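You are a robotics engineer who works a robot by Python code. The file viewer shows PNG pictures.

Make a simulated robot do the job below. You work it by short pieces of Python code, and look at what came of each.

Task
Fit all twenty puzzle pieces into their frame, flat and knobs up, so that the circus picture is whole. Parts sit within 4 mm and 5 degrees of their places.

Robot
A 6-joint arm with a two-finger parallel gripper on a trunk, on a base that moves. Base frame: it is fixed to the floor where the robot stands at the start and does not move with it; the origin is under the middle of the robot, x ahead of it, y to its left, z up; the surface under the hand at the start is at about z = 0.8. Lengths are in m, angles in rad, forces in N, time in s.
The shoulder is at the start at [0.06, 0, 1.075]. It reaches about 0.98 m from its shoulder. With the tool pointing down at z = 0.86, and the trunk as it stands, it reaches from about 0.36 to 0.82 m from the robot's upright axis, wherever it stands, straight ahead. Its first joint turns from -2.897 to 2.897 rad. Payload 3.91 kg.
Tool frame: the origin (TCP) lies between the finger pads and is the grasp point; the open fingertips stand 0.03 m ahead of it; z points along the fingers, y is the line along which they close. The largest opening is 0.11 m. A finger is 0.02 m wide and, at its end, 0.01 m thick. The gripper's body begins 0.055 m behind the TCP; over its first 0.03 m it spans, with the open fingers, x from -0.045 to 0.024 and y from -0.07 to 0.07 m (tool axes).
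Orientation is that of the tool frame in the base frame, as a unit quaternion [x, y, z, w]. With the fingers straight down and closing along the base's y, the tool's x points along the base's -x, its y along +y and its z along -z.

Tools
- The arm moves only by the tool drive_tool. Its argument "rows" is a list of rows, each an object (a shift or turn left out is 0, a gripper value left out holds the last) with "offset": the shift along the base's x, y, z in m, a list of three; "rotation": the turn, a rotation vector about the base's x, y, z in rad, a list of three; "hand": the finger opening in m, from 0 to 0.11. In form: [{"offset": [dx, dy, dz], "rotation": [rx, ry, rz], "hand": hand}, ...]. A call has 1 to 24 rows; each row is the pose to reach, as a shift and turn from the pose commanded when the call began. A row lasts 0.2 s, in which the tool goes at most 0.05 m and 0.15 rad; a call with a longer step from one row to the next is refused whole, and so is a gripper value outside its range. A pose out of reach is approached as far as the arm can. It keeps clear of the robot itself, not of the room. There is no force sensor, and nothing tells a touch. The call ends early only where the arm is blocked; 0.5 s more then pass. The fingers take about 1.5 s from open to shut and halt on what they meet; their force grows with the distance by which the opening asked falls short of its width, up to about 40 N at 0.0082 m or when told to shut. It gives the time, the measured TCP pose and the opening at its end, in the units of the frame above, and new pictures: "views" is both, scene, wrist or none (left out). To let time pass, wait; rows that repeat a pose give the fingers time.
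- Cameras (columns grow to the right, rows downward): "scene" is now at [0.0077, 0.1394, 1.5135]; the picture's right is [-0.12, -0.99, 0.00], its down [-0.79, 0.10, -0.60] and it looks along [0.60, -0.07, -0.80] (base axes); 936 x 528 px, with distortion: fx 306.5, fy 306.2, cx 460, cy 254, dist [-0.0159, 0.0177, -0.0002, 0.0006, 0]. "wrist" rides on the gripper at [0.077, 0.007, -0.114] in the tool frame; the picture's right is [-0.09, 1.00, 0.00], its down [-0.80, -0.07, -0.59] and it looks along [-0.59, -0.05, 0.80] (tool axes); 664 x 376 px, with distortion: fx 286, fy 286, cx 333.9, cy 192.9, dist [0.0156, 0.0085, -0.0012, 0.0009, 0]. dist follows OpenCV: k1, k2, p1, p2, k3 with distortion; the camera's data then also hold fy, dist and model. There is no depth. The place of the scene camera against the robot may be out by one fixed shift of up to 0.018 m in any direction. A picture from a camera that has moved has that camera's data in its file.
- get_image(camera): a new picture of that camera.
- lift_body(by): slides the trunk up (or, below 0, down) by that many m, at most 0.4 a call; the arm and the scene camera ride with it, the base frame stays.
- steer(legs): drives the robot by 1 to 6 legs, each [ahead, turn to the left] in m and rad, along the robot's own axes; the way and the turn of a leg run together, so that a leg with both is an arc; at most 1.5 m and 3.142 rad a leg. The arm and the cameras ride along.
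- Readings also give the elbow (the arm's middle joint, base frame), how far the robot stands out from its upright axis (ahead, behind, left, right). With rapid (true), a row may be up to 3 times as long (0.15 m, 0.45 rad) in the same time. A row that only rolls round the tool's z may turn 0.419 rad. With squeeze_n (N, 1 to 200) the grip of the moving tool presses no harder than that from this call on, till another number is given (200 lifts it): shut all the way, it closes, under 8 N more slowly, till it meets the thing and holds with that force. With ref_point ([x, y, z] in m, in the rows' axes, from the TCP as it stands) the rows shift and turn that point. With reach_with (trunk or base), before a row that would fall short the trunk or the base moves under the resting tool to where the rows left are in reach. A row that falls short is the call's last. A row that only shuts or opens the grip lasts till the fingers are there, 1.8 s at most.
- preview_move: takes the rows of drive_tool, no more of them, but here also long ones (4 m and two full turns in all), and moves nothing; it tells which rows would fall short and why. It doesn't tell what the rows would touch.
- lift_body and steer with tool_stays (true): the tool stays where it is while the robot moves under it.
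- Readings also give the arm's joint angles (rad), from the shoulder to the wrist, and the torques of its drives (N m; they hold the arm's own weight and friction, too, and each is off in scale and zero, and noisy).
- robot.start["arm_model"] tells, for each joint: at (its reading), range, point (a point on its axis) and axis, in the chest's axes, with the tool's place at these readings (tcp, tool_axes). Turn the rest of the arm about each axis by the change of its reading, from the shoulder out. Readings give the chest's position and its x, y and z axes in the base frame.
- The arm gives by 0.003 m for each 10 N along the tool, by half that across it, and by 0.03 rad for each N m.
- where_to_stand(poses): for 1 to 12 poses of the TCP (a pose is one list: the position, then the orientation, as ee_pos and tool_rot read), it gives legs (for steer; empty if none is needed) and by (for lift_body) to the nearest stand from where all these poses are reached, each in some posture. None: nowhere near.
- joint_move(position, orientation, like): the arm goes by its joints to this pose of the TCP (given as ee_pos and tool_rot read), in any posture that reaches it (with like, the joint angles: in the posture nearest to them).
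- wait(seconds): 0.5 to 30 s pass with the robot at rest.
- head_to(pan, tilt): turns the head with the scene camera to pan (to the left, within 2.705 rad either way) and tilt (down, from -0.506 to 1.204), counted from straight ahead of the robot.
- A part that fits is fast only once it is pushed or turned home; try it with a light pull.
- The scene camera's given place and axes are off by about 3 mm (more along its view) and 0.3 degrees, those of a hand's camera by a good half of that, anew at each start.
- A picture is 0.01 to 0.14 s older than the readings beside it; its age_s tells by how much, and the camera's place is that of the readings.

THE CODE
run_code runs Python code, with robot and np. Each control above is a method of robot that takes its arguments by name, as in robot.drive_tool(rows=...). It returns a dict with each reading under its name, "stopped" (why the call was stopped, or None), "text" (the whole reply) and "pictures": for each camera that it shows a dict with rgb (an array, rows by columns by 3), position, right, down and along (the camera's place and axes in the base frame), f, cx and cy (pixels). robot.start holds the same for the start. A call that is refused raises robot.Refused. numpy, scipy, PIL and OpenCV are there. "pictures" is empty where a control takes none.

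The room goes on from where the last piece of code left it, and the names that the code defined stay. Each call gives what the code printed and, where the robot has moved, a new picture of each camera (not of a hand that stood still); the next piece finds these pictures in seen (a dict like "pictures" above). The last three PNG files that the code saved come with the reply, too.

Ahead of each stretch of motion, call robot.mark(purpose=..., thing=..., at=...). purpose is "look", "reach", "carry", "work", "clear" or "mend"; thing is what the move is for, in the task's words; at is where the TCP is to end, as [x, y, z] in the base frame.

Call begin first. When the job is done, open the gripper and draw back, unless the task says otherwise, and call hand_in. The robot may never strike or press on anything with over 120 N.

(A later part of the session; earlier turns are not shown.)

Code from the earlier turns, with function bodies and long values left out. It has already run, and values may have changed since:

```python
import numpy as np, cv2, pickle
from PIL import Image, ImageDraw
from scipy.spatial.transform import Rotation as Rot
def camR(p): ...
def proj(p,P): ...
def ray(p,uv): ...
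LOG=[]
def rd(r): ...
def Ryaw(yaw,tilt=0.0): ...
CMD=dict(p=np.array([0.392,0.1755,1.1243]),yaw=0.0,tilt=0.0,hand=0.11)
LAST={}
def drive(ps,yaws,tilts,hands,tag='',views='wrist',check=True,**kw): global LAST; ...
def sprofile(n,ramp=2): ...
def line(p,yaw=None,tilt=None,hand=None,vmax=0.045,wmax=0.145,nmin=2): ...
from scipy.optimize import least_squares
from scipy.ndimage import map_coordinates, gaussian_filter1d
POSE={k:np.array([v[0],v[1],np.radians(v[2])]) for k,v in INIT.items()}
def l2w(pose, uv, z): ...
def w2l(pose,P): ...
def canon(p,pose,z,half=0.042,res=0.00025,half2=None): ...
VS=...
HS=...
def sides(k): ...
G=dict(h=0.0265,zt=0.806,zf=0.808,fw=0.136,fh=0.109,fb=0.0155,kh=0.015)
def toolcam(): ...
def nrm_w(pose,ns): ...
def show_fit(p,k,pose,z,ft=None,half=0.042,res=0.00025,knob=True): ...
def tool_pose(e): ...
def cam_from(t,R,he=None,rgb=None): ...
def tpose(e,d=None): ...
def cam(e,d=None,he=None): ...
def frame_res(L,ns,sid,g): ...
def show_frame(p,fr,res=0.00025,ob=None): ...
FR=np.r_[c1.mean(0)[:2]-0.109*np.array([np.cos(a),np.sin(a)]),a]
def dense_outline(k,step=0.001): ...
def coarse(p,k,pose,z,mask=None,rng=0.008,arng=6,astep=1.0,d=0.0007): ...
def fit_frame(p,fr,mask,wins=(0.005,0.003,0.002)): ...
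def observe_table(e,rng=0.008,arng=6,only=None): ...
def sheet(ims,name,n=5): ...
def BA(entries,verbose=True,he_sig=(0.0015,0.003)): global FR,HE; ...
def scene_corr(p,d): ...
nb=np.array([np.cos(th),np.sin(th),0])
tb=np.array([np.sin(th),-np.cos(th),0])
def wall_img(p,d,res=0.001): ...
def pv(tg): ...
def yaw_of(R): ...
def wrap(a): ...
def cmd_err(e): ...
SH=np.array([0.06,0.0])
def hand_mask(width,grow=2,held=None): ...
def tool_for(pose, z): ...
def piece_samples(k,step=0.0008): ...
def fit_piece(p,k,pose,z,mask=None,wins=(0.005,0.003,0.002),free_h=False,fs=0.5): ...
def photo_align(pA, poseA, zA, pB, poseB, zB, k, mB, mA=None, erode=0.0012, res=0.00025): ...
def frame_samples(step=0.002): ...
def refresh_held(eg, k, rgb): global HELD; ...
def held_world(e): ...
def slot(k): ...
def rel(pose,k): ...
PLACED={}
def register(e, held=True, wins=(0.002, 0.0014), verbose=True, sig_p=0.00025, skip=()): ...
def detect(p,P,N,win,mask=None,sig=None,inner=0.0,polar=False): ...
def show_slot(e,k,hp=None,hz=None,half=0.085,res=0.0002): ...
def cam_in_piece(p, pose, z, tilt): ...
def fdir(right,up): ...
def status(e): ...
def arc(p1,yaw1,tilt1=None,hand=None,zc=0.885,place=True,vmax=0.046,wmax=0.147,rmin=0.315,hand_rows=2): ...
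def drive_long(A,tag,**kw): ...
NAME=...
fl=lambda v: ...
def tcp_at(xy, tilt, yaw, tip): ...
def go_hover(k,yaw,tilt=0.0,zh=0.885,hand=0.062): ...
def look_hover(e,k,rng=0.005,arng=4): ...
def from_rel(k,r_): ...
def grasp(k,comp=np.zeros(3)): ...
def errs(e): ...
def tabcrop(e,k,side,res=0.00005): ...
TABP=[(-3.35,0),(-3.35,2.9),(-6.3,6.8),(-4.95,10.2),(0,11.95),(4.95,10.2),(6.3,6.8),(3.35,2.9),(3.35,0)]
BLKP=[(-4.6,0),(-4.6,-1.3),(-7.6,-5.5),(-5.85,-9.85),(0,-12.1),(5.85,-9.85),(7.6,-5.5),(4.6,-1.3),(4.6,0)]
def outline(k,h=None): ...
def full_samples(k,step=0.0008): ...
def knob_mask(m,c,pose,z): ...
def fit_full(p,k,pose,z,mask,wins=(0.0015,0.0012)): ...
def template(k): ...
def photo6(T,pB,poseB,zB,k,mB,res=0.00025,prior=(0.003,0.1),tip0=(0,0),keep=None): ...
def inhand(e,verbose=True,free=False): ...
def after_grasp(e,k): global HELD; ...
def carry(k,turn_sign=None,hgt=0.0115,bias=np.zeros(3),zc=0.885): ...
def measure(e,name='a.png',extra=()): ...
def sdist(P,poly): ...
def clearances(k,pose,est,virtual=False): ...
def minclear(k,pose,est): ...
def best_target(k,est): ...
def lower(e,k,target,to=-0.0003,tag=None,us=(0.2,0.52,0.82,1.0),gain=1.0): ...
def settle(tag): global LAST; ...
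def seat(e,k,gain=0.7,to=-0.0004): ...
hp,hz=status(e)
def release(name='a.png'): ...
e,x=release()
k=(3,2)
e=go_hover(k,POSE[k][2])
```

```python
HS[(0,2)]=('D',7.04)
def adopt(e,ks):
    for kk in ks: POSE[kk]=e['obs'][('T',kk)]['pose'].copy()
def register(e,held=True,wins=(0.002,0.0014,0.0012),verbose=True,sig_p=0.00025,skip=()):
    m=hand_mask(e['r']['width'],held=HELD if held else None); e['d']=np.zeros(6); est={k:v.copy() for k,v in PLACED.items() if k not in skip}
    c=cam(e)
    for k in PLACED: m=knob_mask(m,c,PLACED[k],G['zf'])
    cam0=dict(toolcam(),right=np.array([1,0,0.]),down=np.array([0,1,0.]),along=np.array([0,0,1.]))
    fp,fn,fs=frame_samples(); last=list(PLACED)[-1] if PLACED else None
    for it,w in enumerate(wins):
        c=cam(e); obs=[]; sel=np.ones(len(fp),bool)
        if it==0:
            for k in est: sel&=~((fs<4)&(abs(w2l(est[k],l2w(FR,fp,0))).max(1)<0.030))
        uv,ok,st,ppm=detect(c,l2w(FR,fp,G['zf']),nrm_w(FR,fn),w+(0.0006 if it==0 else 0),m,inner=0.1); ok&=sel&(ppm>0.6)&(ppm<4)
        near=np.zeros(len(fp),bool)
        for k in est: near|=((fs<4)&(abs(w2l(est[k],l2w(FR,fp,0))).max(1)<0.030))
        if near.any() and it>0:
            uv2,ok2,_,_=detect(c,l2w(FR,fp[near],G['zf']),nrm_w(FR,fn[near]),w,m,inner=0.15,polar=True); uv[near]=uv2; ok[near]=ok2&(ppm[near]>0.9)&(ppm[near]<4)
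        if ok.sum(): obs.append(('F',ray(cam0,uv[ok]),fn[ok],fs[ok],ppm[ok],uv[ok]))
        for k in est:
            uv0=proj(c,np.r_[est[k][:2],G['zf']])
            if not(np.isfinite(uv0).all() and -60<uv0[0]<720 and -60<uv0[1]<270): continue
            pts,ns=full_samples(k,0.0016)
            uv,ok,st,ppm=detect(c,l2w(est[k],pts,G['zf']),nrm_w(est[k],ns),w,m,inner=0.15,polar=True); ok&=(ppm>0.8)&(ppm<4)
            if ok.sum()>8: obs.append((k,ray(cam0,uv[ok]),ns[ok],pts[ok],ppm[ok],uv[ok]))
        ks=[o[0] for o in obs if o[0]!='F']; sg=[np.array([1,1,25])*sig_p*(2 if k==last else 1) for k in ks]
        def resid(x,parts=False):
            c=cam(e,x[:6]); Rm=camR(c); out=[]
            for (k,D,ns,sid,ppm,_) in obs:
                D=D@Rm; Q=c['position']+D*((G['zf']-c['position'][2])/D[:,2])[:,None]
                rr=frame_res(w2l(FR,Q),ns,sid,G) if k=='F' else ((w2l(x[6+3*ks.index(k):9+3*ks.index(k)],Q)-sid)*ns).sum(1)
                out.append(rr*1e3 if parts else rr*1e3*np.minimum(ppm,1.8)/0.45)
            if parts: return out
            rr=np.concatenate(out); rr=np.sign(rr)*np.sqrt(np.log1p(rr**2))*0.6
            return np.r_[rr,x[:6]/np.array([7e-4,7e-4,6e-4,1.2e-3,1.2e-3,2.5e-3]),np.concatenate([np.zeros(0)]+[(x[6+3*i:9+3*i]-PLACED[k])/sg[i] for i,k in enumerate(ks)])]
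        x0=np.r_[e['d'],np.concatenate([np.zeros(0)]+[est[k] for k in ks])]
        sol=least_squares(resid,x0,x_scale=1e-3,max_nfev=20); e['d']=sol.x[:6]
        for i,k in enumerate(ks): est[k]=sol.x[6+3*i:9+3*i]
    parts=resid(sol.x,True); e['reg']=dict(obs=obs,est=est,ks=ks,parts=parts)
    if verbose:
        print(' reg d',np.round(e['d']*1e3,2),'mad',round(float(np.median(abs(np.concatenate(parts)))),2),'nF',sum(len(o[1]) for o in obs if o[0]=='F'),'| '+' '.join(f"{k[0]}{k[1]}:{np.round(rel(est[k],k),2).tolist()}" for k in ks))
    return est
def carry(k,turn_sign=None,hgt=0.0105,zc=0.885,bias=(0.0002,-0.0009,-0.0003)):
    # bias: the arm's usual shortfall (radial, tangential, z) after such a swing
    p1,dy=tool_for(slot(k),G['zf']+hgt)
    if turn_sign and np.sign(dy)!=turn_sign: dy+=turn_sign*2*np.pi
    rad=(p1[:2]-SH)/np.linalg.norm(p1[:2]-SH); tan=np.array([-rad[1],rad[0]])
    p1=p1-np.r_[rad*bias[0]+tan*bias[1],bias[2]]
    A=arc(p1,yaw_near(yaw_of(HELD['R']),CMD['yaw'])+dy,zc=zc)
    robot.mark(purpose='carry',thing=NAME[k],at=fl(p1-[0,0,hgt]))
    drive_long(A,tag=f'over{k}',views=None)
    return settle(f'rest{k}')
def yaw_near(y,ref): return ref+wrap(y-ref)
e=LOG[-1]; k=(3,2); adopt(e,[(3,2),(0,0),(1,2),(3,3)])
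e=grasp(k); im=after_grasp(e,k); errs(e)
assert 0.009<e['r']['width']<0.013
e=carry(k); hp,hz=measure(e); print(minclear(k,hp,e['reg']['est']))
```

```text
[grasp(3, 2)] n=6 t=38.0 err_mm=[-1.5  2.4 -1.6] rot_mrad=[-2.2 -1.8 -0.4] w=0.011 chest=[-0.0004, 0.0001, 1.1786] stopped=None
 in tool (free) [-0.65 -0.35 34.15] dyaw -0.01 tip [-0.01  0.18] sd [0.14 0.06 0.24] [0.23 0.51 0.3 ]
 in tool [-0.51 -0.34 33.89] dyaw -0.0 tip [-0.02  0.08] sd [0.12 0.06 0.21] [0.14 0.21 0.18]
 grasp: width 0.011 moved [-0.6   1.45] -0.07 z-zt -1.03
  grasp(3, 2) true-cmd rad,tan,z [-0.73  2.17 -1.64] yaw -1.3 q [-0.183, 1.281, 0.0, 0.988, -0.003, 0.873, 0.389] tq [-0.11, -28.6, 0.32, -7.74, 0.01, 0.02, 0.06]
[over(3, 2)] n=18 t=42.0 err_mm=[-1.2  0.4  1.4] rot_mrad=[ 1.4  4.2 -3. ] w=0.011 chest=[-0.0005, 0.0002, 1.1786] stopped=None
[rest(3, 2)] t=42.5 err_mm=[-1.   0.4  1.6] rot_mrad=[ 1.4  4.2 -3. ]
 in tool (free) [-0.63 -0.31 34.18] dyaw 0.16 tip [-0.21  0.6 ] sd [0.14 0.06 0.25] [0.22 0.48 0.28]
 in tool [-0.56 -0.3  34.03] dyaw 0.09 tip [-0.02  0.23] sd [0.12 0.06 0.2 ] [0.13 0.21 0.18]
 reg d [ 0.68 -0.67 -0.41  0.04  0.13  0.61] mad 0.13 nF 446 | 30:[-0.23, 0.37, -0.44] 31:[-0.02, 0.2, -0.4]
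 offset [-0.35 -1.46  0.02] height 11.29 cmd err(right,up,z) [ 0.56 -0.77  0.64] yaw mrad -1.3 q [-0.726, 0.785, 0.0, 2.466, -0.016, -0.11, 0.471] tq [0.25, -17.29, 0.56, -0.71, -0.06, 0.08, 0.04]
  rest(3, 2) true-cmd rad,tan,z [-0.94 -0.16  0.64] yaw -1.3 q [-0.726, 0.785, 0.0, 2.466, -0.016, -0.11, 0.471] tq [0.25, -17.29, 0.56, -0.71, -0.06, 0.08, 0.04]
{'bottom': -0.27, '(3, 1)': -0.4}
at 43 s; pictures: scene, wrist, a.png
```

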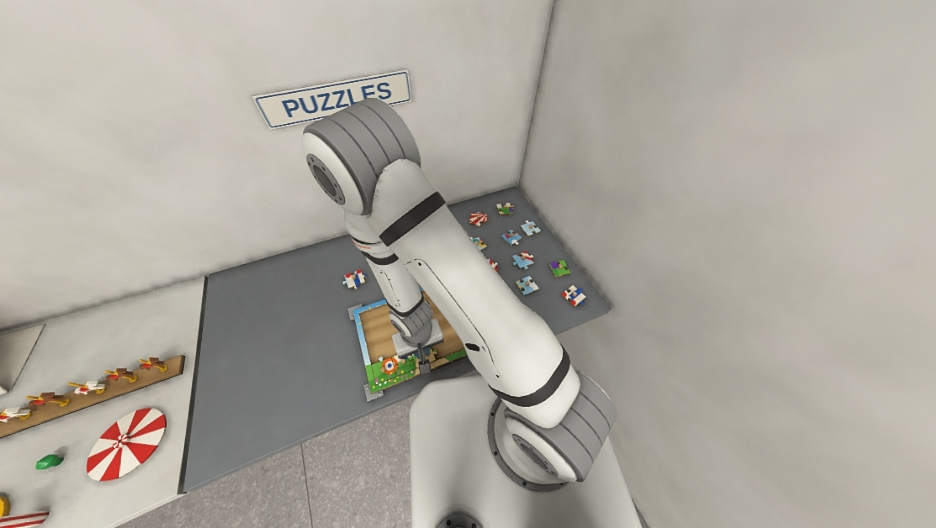

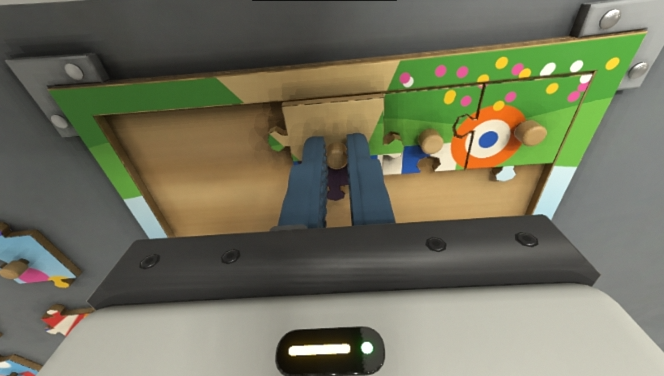

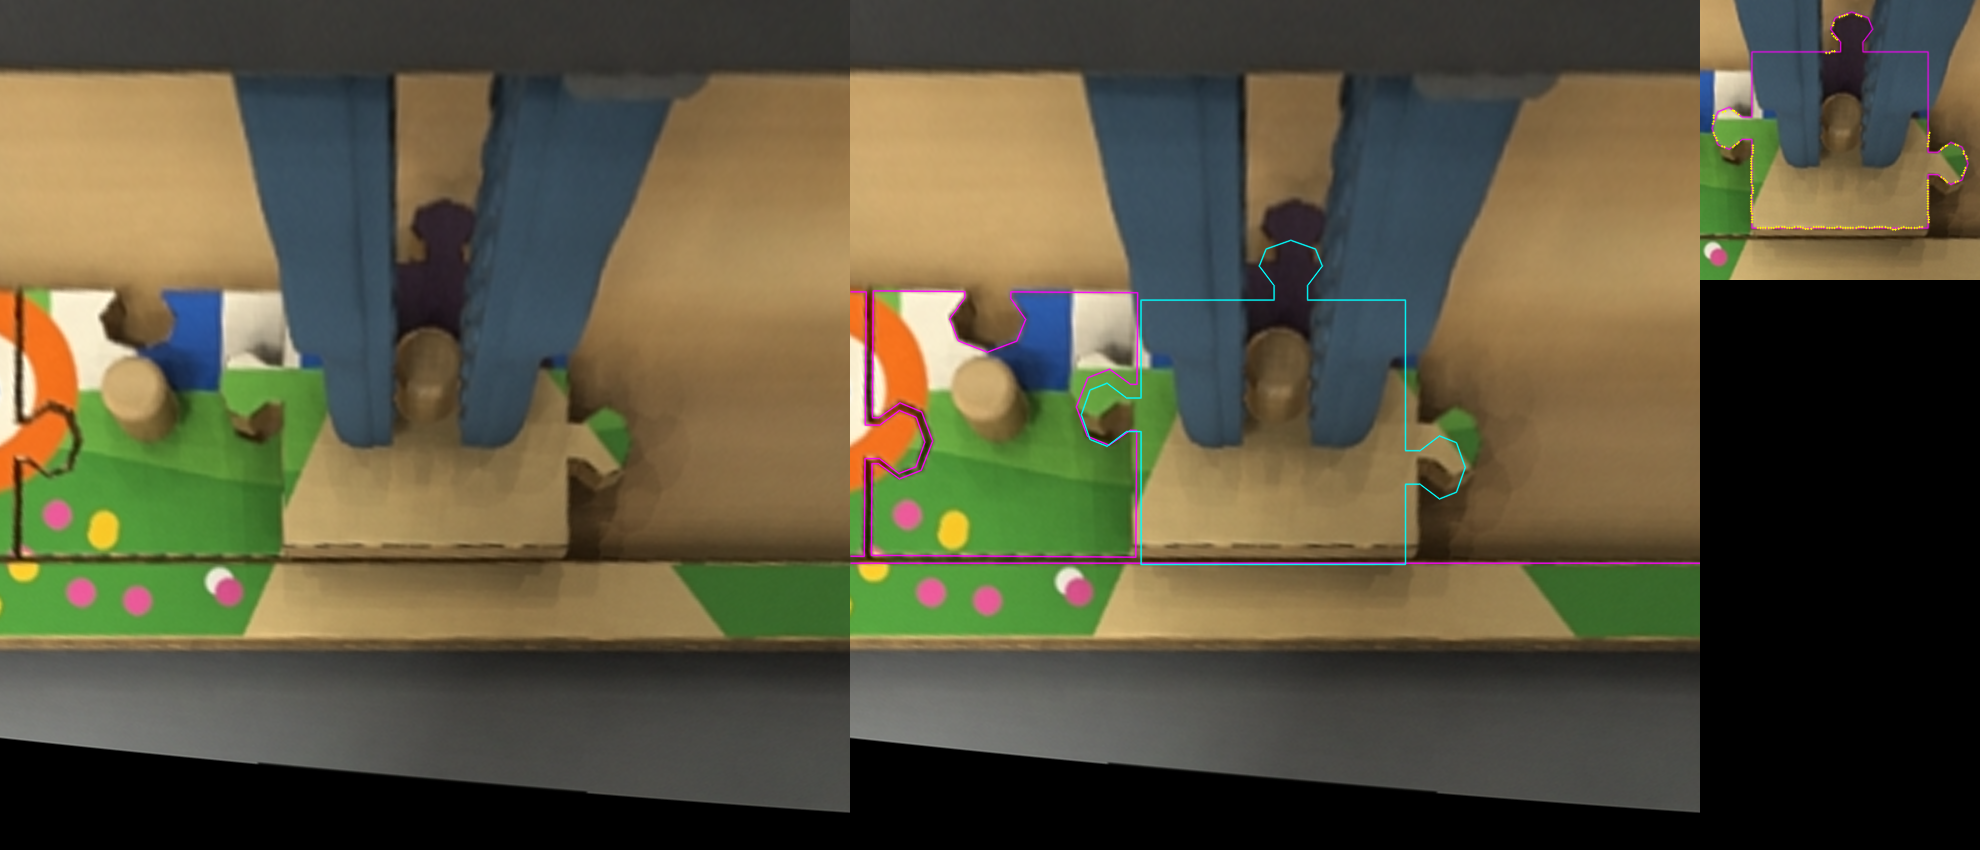

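```python
def nudge(e,k,to=0.009,gain=1.0):
    est=e['reg']['est']; tg=best_target(k,est); print(' target',np.round(rel(tg,k),2),minclear(k,tg,est))
    hp,hz,hn=held_world(e); t,R=tpose(e); dy=wrap(tg[2]-hp[2])*gain
    tn=np.r_[tg[:2],0]+Rot.from_euler('z',dy).apply(np.r_[t[:2]-hp[:2],0])
    d=np.r_[(tn[:2]-t[:2])*gain,min(0,G['zf']+to-hz)]; p0=CMD['p'].copy(); y0=CMD['yaw']
    rad=(p0[:2]-SH)/np.linalg.norm(p0[:2]-SH); tan=np.array([-rad[1],rad[0]])
    print(' correction rad,tan,z',np.round([d[:2]@rad*1e3,d[:2]@tan*1e3,d[2]*1e3],2),'deg',round(np.degrees(dy),2))
    drive([p0+d*[0.75,0.75,0.5],p0+d],[y0+dy*0.75,y0+dy],[CMD['tilt']]*2,[CMD['hand']]*2,tag=f'near{k}',views=None)
    return settle(f'rest2{k}')
e=nudge(LOG[-1],k); hp,hz=measure(e); print(minclear(k,hp,e['reg']['est']))
```

```text
target [ 0.06  0.04 -0.06] {'bottom': 1.21, '(3, 1)': 1.09}
 correction rad,tan,z [ 1.17 -1.02 -2.29] deg -0.08
[near(3, 2)] n=2 t=43.4 err_mm=[-0.2 -0.5  1.1] rot_mrad=[ 1.7  2.2 -1.7] w=0.011 chest=[-0.0005, 0.0001, 1.1786] stopped=None
[rest2(3, 2)] t=43.9 err_mm=[-0.1 -0.5  1. ] rot_mrad=[ 1.7  2.2 -1.7]
 in tool (free) [-0.64 -0.31 34.21] dyaw 0.07 tip [-0.18  0.51] sd [0.14 0.06 0.25] [0.22 0.49 0.28]
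 in tool [-0.56 -0.3  34.04] dyaw 0.01 tip [-0.03  0.21] sd [0.12 0.06 0.21] [0.14 0.21 0.18]
 reg d [ 0.71  0.2  -0.23 -0.22  0.66  0.77] mad 0.13 nF 474 | 30:[-0.23, 0.36, -0.36] 31:[-0.04, 0.17, -0.38]
 offset [0.1  0.6  0.05] height 8.62 cmd err(right,up,z) [ 0.6  -0.27  0.27] yaw mrad 0.4 q [-0.721, 0.794, 0.0, 2.459, -0.016, -0.11, 0.466] tq [0.05, -16.64, 0.16, -0.74, -0.01, 0.04, 0.02]
  rest2(3, 2) true-cmd rad,tan,z [-0.5  -0.43  0.27] yaw 0.4 q [-0.721, 0.794, 0.0, 2.459, -0.016, -0.11, 0.466] tq [0.05, -16.64, 0.16, -0.74, -0.01, 0.04, 0.02]
{'bottom': 1.78, '(3, 1)': 0.64}
at 44 s; pictures: scene, wrist, a.png
```

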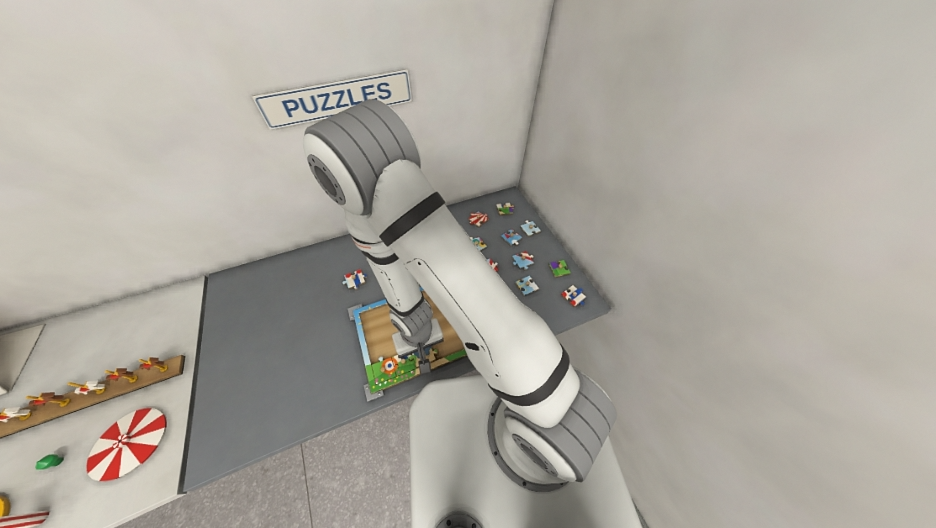

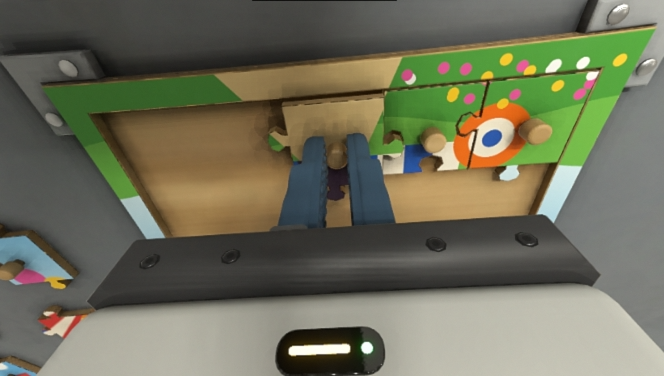

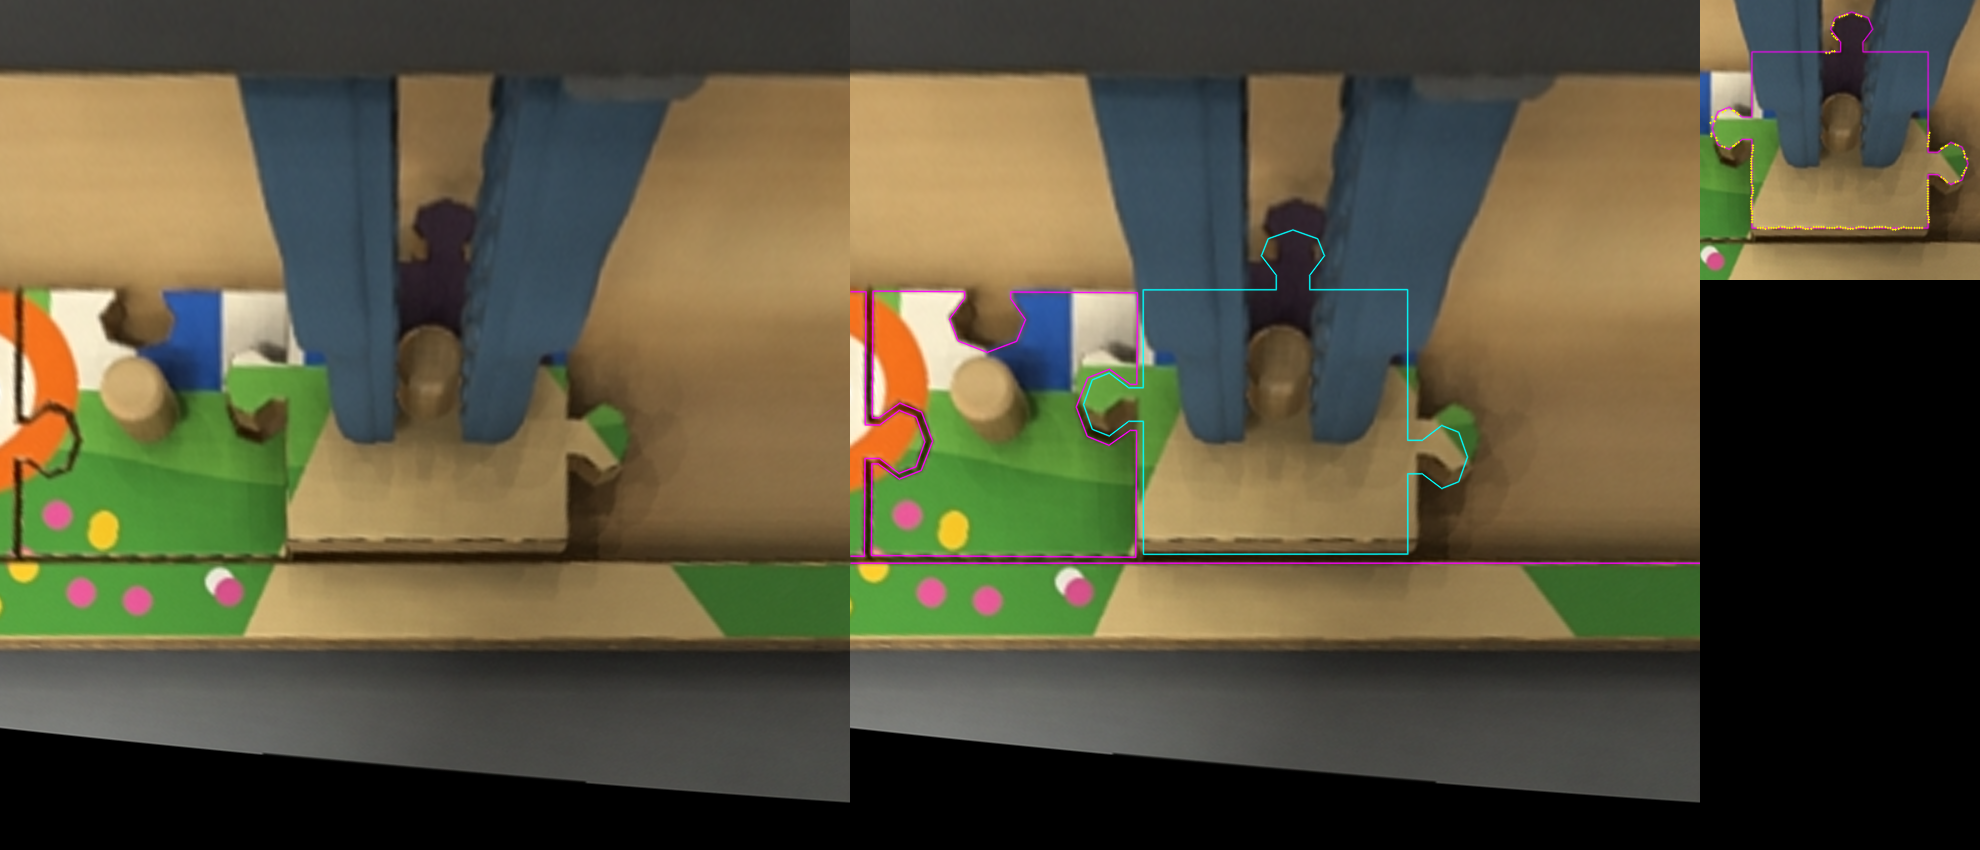

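```python
def seat(e,k,gain=0.7,to=0.0002):
    est=e['reg']['est']; tg=best_target(k,est); print(' target',np.round(rel(tg,k),2),minclear(k,tg,est))
    e=lower(e,k,tg,to=to,us=(0.12,0.3,0.58,0.85,1.0),gain=gain)
    x=inhand(e,free=True); register(e); hp,hz=status(e); errs(e)
    tip=np.degrees(np.linalg.norm(x[4:])); h2=hz-G['zf']+(x[3]-HELD['z'])
    print(' seated height',round(h2*1e3,2),'tip',round(tip,2))
    Image.fromarray(show_slot(e,k,hp)).save('a.png')
    return e,(h2<0.0016 and tip<2.2)
e,ok=seat(LOG[-1],k)
```

```text
target [ 0.05  0.03 -0.04] {'bottom': 1.21, '(3, 1)': 1.08}
 correction rad,tan,z [-0.34  0.21 -8.42] deg -0.07
[down(3, 2)] n=5 t=45.1 err_mm=[-0.5  0.8  0.3] rot_mrad=[ 1.7  2.2 -0.5] w=0.011 chest=[-0.0006, 0.0002, 1.1786] stopped=None
 in tool (free) [-0.49 -0.32 34.04] dyaw 0.07 tip [-0.3  0.4] sd [0.14 0.06 0.24] [0.22 0.48 0.28]
 reg d [ 0.41 -0.57  0.47 -0.17  0.28 -0.45] mad 0.14 nF 430 | 30:[-0.26, 0.36, -0.36] 31:[-0.07, 0.2, -0.41]
 offset [-0.34 -0.02  0.05] height 0.52 cmd err(right,up,z) [ 0.19 -0.48  0.59] yaw mrad 1.5 q [-0.724, 0.82, 0.0, 2.45, -0.01, -0.129, 0.464] tq [-0.53, -17.72, 0.08, -1.31, -0.03, 0.1, 0.06]
  down(3, 2) true-cmd rad,tan,z [-0.51  0.04  0.59] yaw 1.5 q [-0.724, 0.82, 0.0, 2.45, -0.01, -0.129, 0.464] tq [-0.53, -17.72, 0.08, -1.31, -0.03, 0.1, 0.06]
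 seated height 0.52 tip 0.5
at 45 s; pictures: scene, wrist, a.png
```

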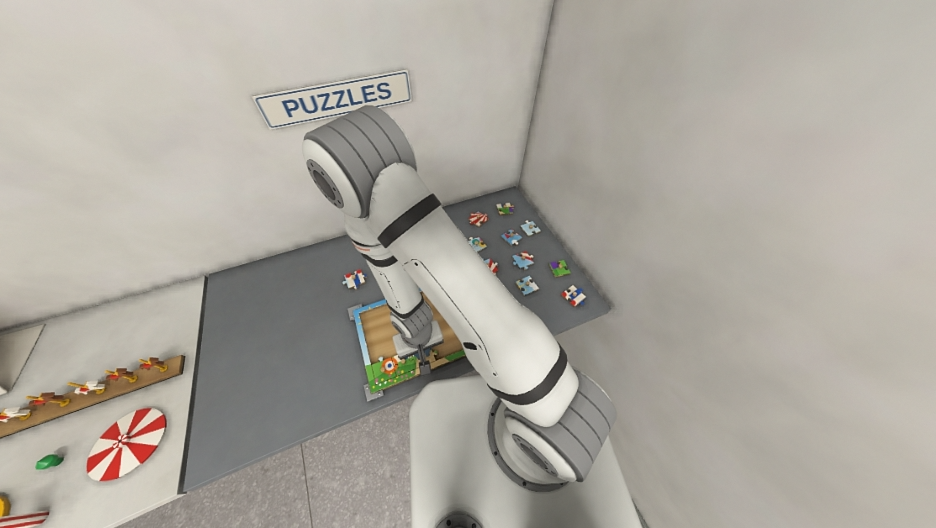

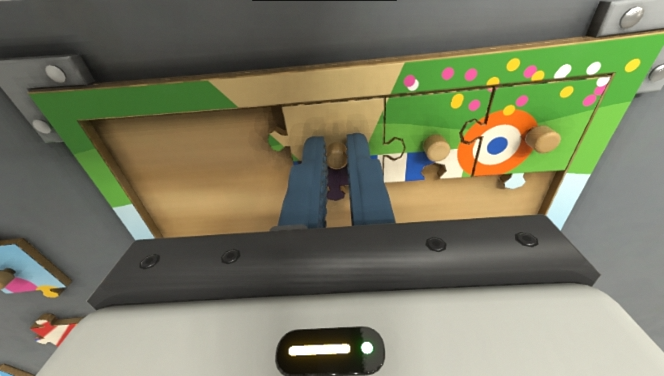

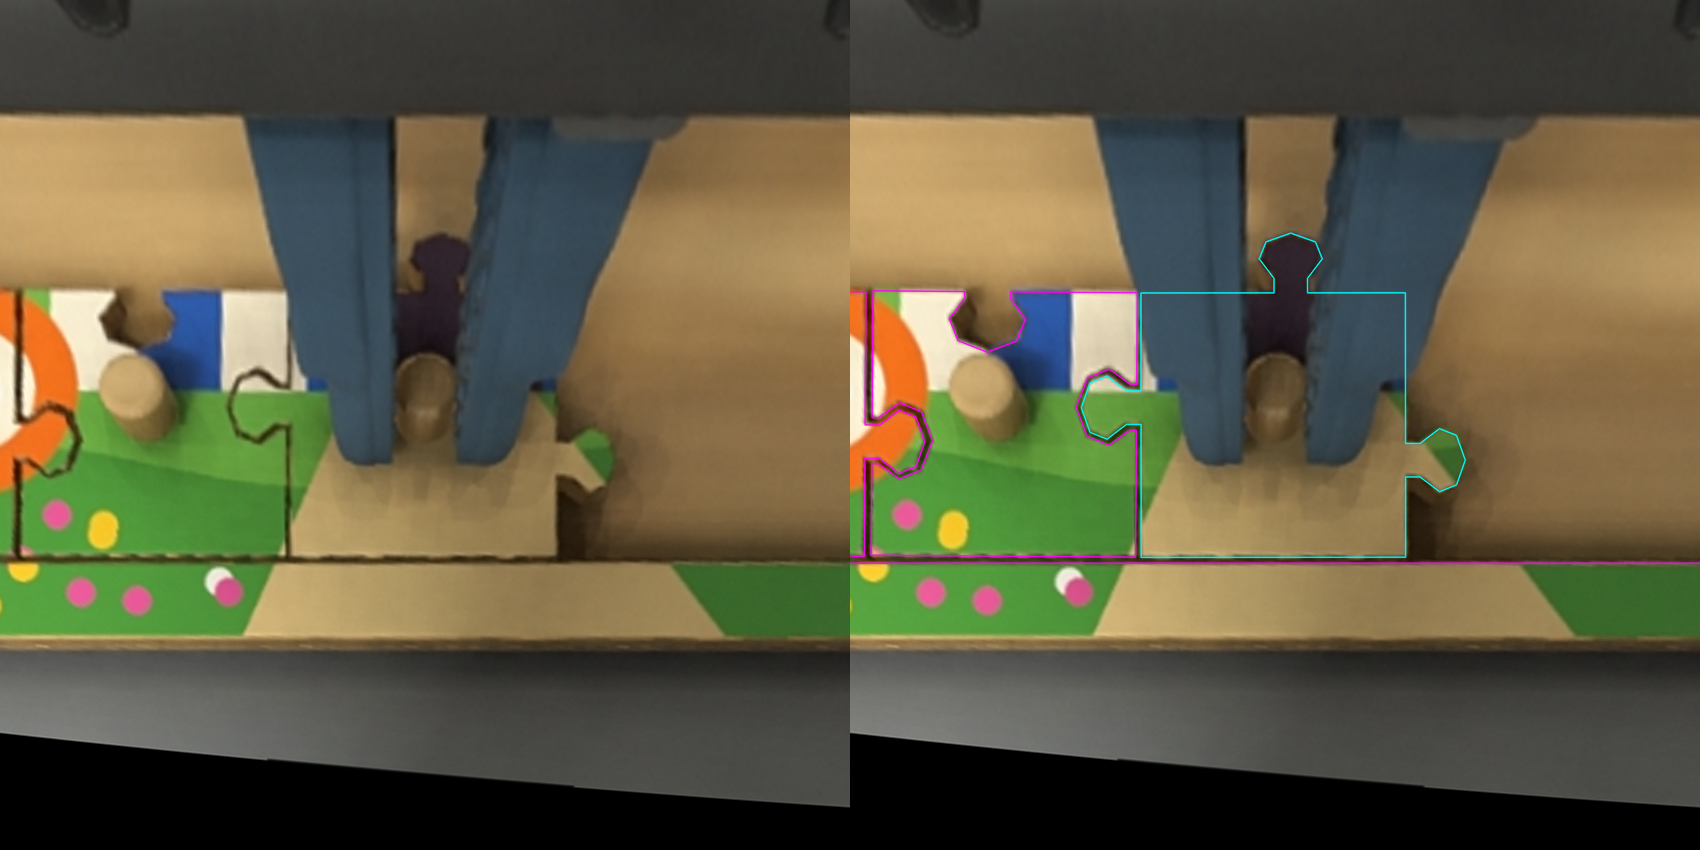

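```python
_arc=arc
def arc(p1,yaw1,tilt1=None,hand=None,zc=0.885,**kw):
    A=_arc(p1,yaw1,tilt1,hand,zc,**kw)
    for p,y,t in list(zip(A[0],A[1],A[2]))[:-1]:
        w=p-Ryaw(y,t).apply([0,0,0.205]); r_=np.linalg.norm(w[:2]-SH)
        p[2]=min(p[2],np.interp(r_,[0.277,0.29,0.31],[0.8775,0.886,0.95]))
    return A
e,x=release()
assert abs(x[3]-G['zf'])<0.0015
k=(3,3); e=go_hover(k,POSE[k][2],tilt=np.radians(-3)); sheet(look_hover(e,k),'b.png'); print(e['r']['joint angles'])
```

```text
[open(3, 2)] n=1 t=45.6 err_mm=[-0.3  0.9  0.1] rot_mrad=[1.7 2.2 1.4] w=0.0238 chest=[-0.0005, 0.0002, 1.1786] stopped=None
 reg d [ 0.26 -0.59  0.19 -0.37  0.25 -0.69] mad 0.14 nF 430 | 30:[-0.23, 0.36, -0.39] 31:[-0.02, 0.22, -0.33]
 released: offset [-0.32  0.02  0.01] free fit [-0.32 -0.11  0.03] height 0.25 tip [-0.04  0.51]
  open(3, 2) true-cmd rad,tan,z [-0.41  0.14  0.08] yaw 2.1 q [-0.724, 0.822, 0.0, 2.45, -0.009, -0.129, 0.463] tq [0.46, -16.71, 0.4, -0.83, -0.09, 0.03, 0.11]
[hover(3, 3)] n=19 t=49.8 err_mm=[-1.9 -0.4 -1.1] rot_mrad=[0.6 2.3 1.2] w=0.0617 chest=[-0.0004, 0.0001, 1.1786] stopped=None
  hover(3, 3) (1, 2) [774.4 -23.9] -52.4 mad 0.08 [43, 28, 17, 43] sc 78 ppm 1.76
  hover(3, 3) (3, 3) [ 814.7 -130.7] 2.9 mad 0.16 [41, 43, 62, 42] sc 60 ppm 1.47
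[0.176, 1.388, 0.0, 0.62, 0.014, 1.086, -0.236]
at 50 s; pictures: scene, wrist, a.png, b.png
```

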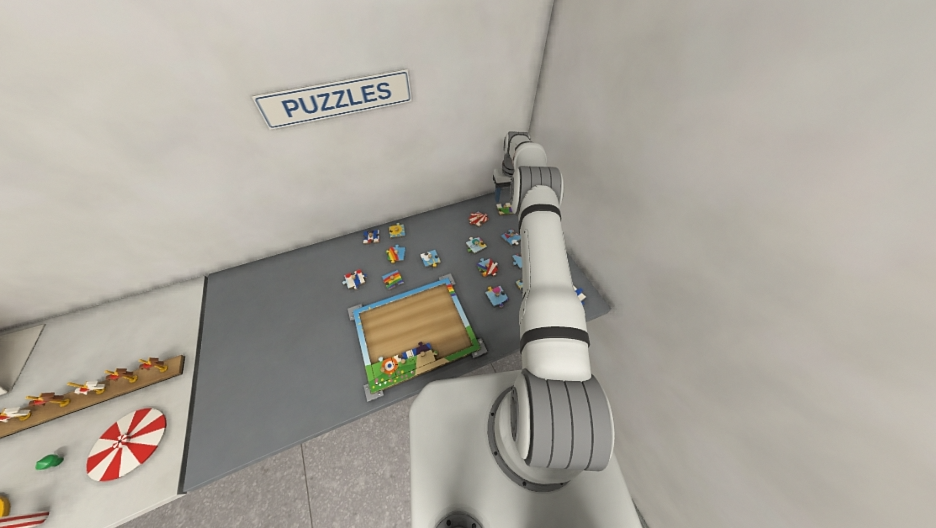

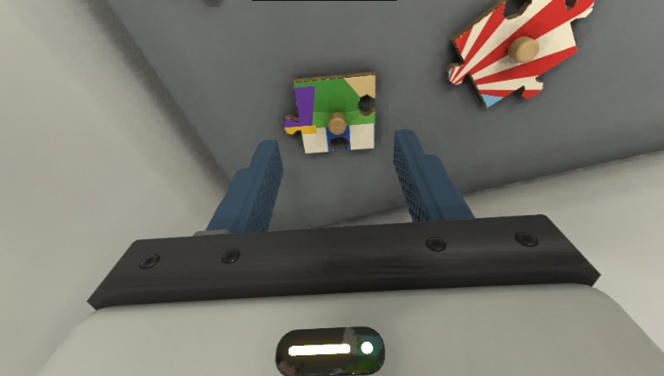

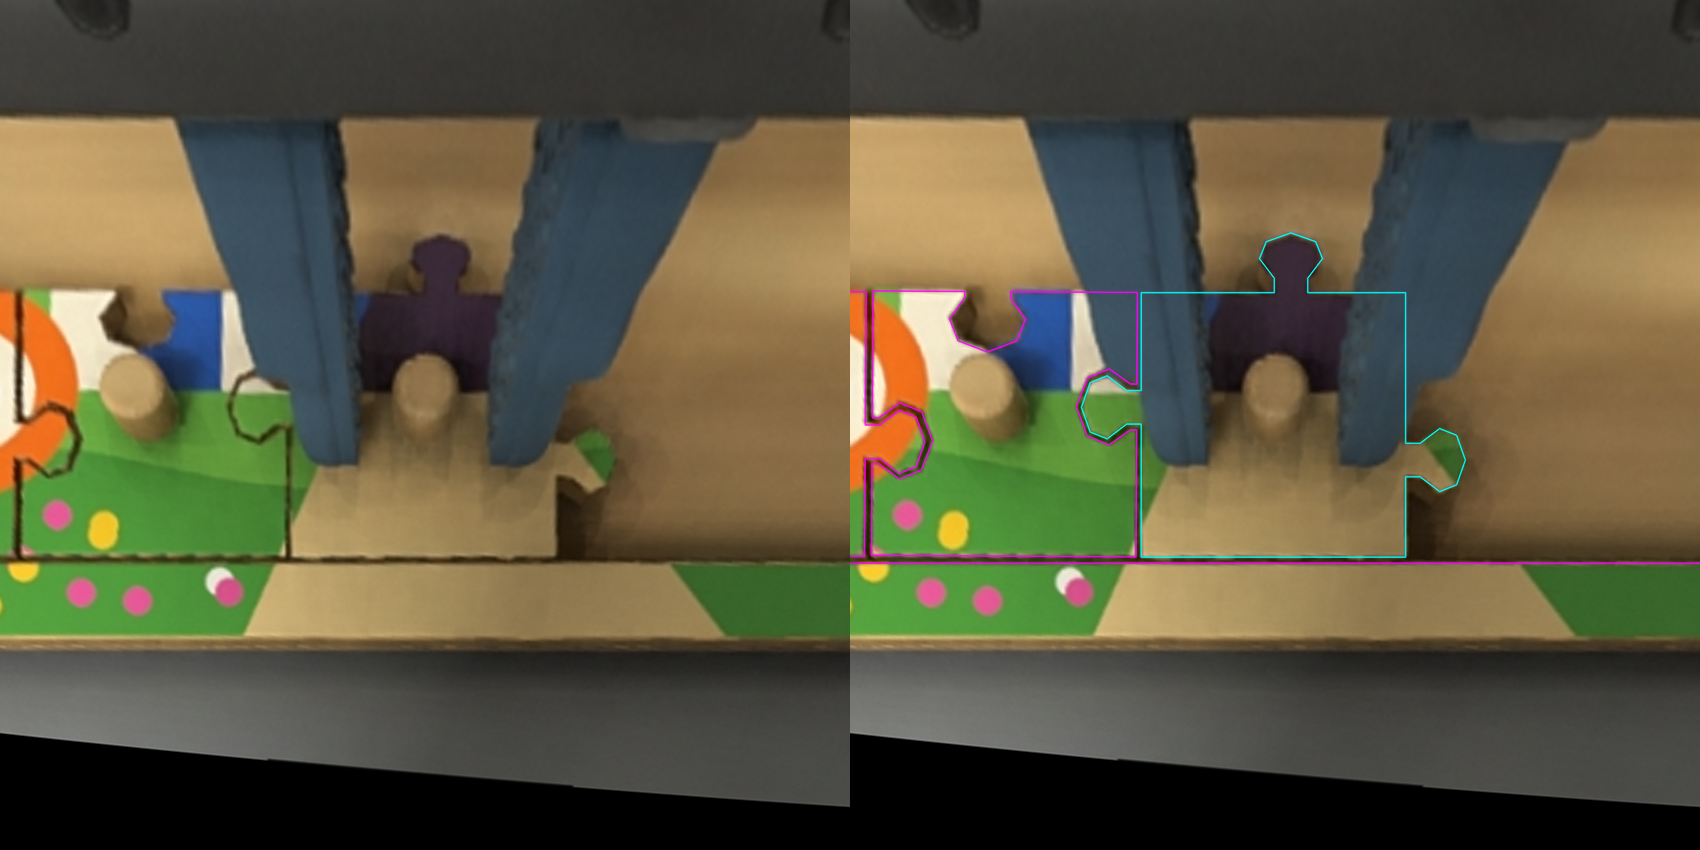

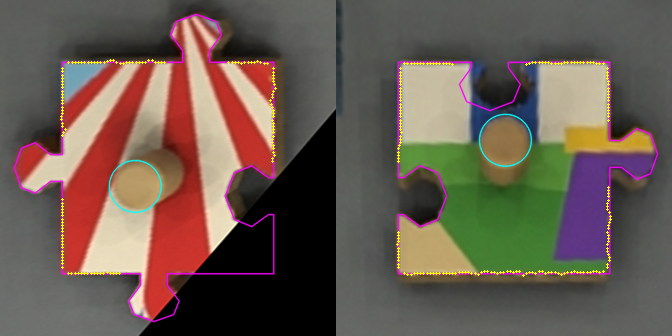

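```python
HS[(2,3)]=('U',0.0)
def check_seams(e,k):
    c=cam(e); ps=e['obs'][('T',k)]['pose']; r_,c_=k; out=[]; img=cv2.GaussianBlur(c['rgb'].astype(np.float32),(0,0),0.5)
    for (n,t,ty,o),(D,key) in zip(sides(k),((HS,(r_-1,c_)),(VS,(r_,c_)),(HS,(r_,c_)),(VS,(r_,c_-1)))):
        if ty==0: continue
        pr=np.array(TABP if ty==1 else BLKP)*1e-3; sc=[]; cand=np.arange(-3,4)*3.52e-3
        for oo in cand:
            O=n*(G['h']+pr[:,1:])+t*(oo+pr[:,:1]); P=[];N=[]
            for a,b in zip(O[:-1],O[1:]):
                L=np.linalg.norm(b-a); tt=(b-a)/L
                for u in np.arange(0.0005,L,0.0007): P.append(a+tt*u); N.append((-tt[1],tt[0]))
            P=np.array(P);N=np.array(N); v=[]
            for sg in(-1,1):
                uv=proj(c,l2w(ps,P+sg*N*0.0007,G['zt'])); v.append(np.stack([map_coordinates(img[...,j],[uv[:,1],uv[:,0]],order=1) for j in range(3)],-1))
            sc.append(np.minimum(np.linalg.norm(v[0]-v[1],axis=1),60).mean())
        b=cand[int(np.argmax(sc))]; out.append((round(o*1e3,1),round(b*1e3,1)))
    print(' seams (model, seen)',[(float(a),float(b)) for a,b in out]); return all(abs(a-b)<0.5 for a,b in out)
e=LOG[-1]; k=(3,3); check_seams(e,k); adopt(e,[(3,3),(1,2)])
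e=grasp(k); im=after_grasp(e,k); errs(e)
assert 0.009<e['r']['width']<0.013
e=carry(k,bias=(-0.0004,-0.0005,0.0002)); hp,hz=measure(e); print(minclear(k,hp,e['reg']['est']))
```

```text
seams (model, seen) [(0.0, 0.0), (3.5, 3.5), (-7.0, -7.0)]
[grasp(3, 3)] n=6 t=52.5 err_mm=[ 0.1 -1.  -1.9] rot_mrad=[-1.5  2.3  3.1] w=0.0109 chest=[-0.0003, 0.0001, 1.1786] stopped=None
 in tool (free) [ 0.49 -0.34 33.63] dyaw 0.03 tip [-0.05 -0.25] sd [0.15 0.06 0.32] [0.22 0.48 0.42]
 in tool [ 0.58 -0.33 33.42] dyaw -0.0 tip [-0.02 -0.02] sd [0.11 0.05 0.24] [0.15 0.2  0.2 ]
 grasp: width 0.0109 moved [-0.43 -1.29] 0.12 z-zt -0.43
  grasp(3, 3) true-cmd rad,tan,z [-0.11 -0.99 -2.01] yaw 2.0 q [0.176, 1.51, 0.0, 0.485, 0.014, 1.096, -0.236] tq [-0.15, -29.33, 0.4, -9.46, -0.02, 0.06, 0.08]
[over(3, 3)] n=20 t=57.0 err_mm=[-0.8 -1.1 -0.6] rot_mrad=[-3.5  3.5 -3.1] w=0.0109 chest=[-0.0004, 0.0002, 1.1786] stopped=None
[rest(3, 3)] t=57.5 err_mm=[-0.7 -1.2 -0.5] rot_mrad=[-3.5  3.5 -3.1]
 in tool (free) [ 0.55 -0.39 33.64] dyaw -0.12 tip [0.35 0.03] sd [0.17 0.06 0.33] [0.24 0.51 0.48]
 in tool [ 0.64 -0.35 33.36] dyaw -0.03 tip [ 0.03 -0.01] sd [0.12 0.05 0.25] [0.16 0.21 0.2 ]
 reg d [0.48 0.   0.63 0.74 0.78 0.8 ] mad 0.16 nF 418 | 30:[-0.25, 0.29, -0.4] 31:[-0.07, 0.17, -0.23] 32:[-0.3, 0.05, 0.03]
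 offset [ 0.23 -0.09 -0.12] height 10.37 cmd err(right,up,z) [ 0.74 -0.21  0.02] yaw mrad -1.5 q [-0.565, 0.796, 0.0, 2.539, 0.065, -0.239, 0.234] tq [0.32, -16.55, 0.09, -0.13, -0.02, -0.01, 0.04]
  rest(3, 3) true-cmd rad,tan,z [-0.41 -0.65  0.02] yaw -1.5 q [-0.565, 0.796, 0.0, 2.539, 0.065, -0.239, 0.234] tq [0.32, -16.55, 0.09, -0.13, -0.02, -0.01, 0.04]
{'bottom': 1.05, '(3, 2)': 0.72}
at 58 s; pictures: scene, wrist, a.png
```

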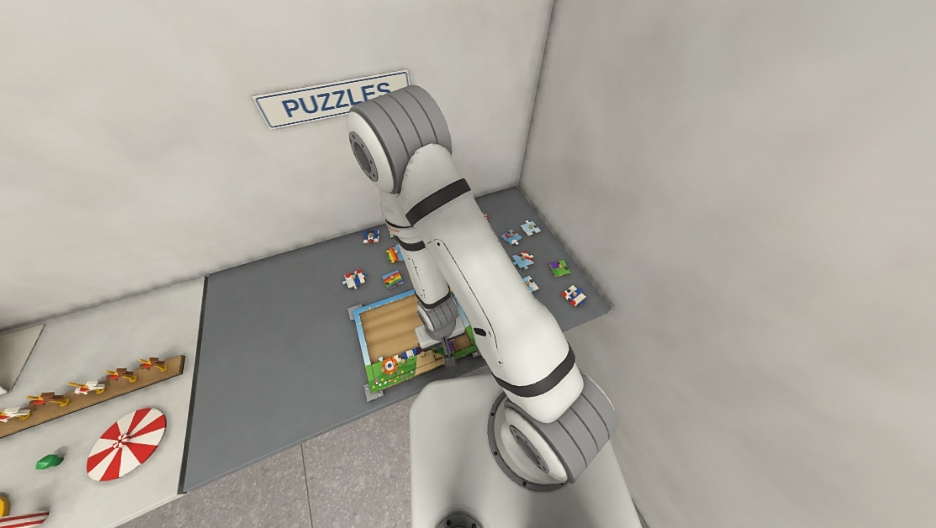

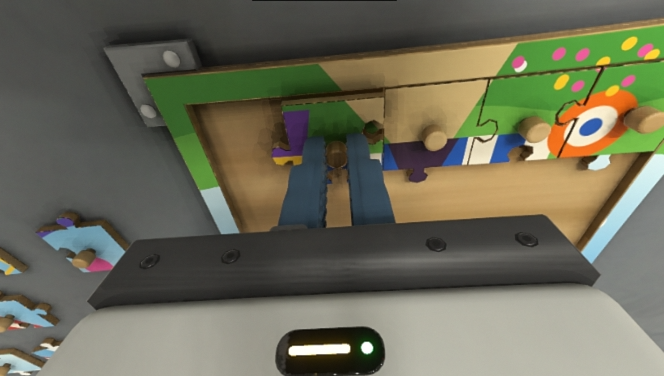

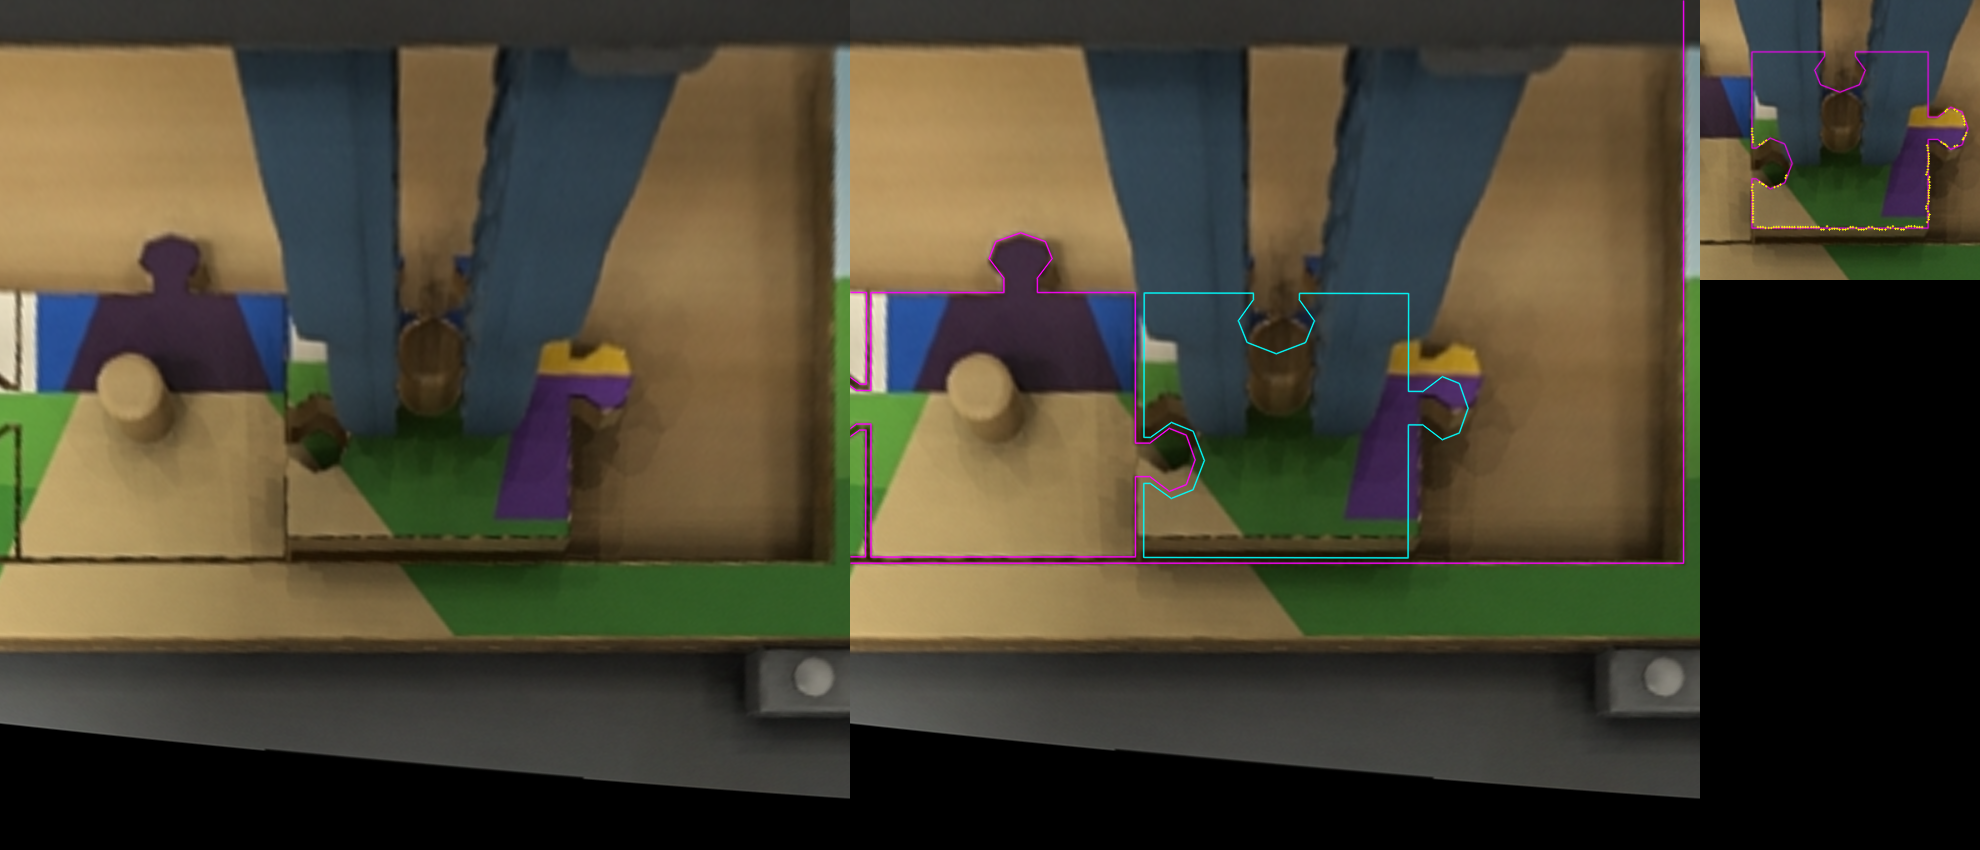

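```python
HANDPTS=np.array([(x,y,z) for x in(-0.045,0.03) for y in(-0.072,0.072) for z in(-0.055,-0.13)]+[(x,y,z) for x in(0.06,0.103) for y in(-0.015,0.03) for z in(-0.09,-0.14)])
def wall_gap(A):
    gb=gr=9
    for p,y,t in zip(A[0],A[1],A[2]):
        R=Ryaw(y,t); P=p+R.apply(HANDPTS); w=p+R.apply([0,0,-0.205])
        gb=min(gb,0.852-(P@nb).max(),0.852-w@nb-0.055); gr=min(gr,0.455-(P@tb).max(),0.455-w@tb-0.055)
    return gb,gr
_dl=drive_long
def drive_long(A,tag,**kw):
    gb,gr=wall_gap(A)
    if min(gb,gr)<0.05: print(' wall gaps mm',round(gb*1e3),round(gr*1e3))
    assert min(gb,gr)>0.006,'wall'
    return _dl(A,tag,**kw)
e,ok=seat(LOG[-1],k); assert ok
e,x=release(); assert abs(x[3]-G['zf'])<0.0015
k=(3,4); e=go_hover(k,POSE[k][2]+np.radians(3)); sheet(look_hover(e,k),'b.png'); check_seams(e,k)
```

```text
target [-0.07  0.05 -0.06] {'bottom': 1.22, '(3, 2)': 1.0}
 correction rad,tan,z [  0.16   0.17 -10.17] deg 0.04
[down(3, 3)] n=5 t=58.8 err_mm=[ 0.4 -0.8 -0.3] rot_mrad=[-1.2  1.8 -3.7] w=0.0109 chest=[-0.0006, 0.0001, 1.1787] stopped=None
 in tool (free) [ 0.62 -0.36 33.71] dyaw 0.2 tip [0.38 0.95] sd [0.17 0.07 0.34] [0.24 0.51 0.47]
 reg d [0.76 0.34 0.95 0.03 0.62 1.17] mad 0.15 nF 368 | 30:[-0.18, 0.18, -0.28] 31:[0.03, 0.19, -0.16] 32:[-0.09, 0.36, 0.6]
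 offset [ 0.42  1.09 -0.11] height 0.98 cmd err(right,up,z) [1.14 0.83 0.8 ] yaw mrad -2.2 q [-0.565, 0.829, 0.0, 2.527, 0.063, -0.264, 0.237] tq [-0.37, -15.33, 0.37, 0.65, -0.15, 0.28, 0.06]
  down(3, 3) true-cmd rad,tan,z [ 0.47 -1.32  0.8 ] yaw -2.2 q [-0.565, 0.829, 0.0, 2.527, 0.063, -0.264, 0.237] tq [-0.37, -15.33, 0.37, 0.65, -0.15, 0.28, 0.06]
 seated height 0.63 tip 1.02
[open(3, 3)] n=1 t=59.3 err_mm=[ 0.1 -1.2 -0.5] rot_mrad=[-1.2  1.8 -3.7] w=0.024 chest=[-0.0004, 0.0001, 1.1785] stopped=None
 reg d [ 0.49  0.39 -0.14 -0.38  0.08  1.75] mad 0.13 nF 364 | 30:[-0.21, 0.18, -0.32] 31:[0.03, 0.15, -0.18] 32:[-0.02, 0.37, 0.61]
 released: offset [0.35 1.11 0.36] free fit [0.31 0.78 0.28] height 0.62 tip [-0.29  0.6 ]
  open(3, 3) true-cmd rad,tan,z [-0.35 -0.54 -1.02] yaw -1.3 q [-0.567, 0.834, 0.0, 2.527, 0.061, -0.267, 0.239] tq [0.21, -16.44, 0.52, 0.27, -0.1, 0.05, 0.12]
 wall gaps mm 339 19
Traceback (most recent call last):
  File "code28", line 62, in go_hover
    e=drive_long(arc(h,yaw,tilt,hand,place=False),tag=f'hover{k}')
  File "code44", line 14, in drive_long
    return _dl(A,tag,**kw)
  File "code28", line 36, in drive_long
    if n<=24: return drive(*A,tag=tag,**kw)
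                     ~~~~~^^^^^^^^^^^^^^^^^
  File "code7", line 17, in drive
    if 'every row is in reach' not in t: raise RuntimeError(t)
                                         ^^^^^^^^^^^^^^^^^^^^^
RuntimeError: would fall short: row 7, 8, 9, 10, 11, 12, 13, 14, 15 (row 7: the arm can't take that pose from this posture; short by 0.019 m and 0.052 rad; another posture of the arm reaches the last pose; with reach_with the robot looks for a place from which the rows are in reach)
at 59 s; pictures: scene, wrist, a.png
```

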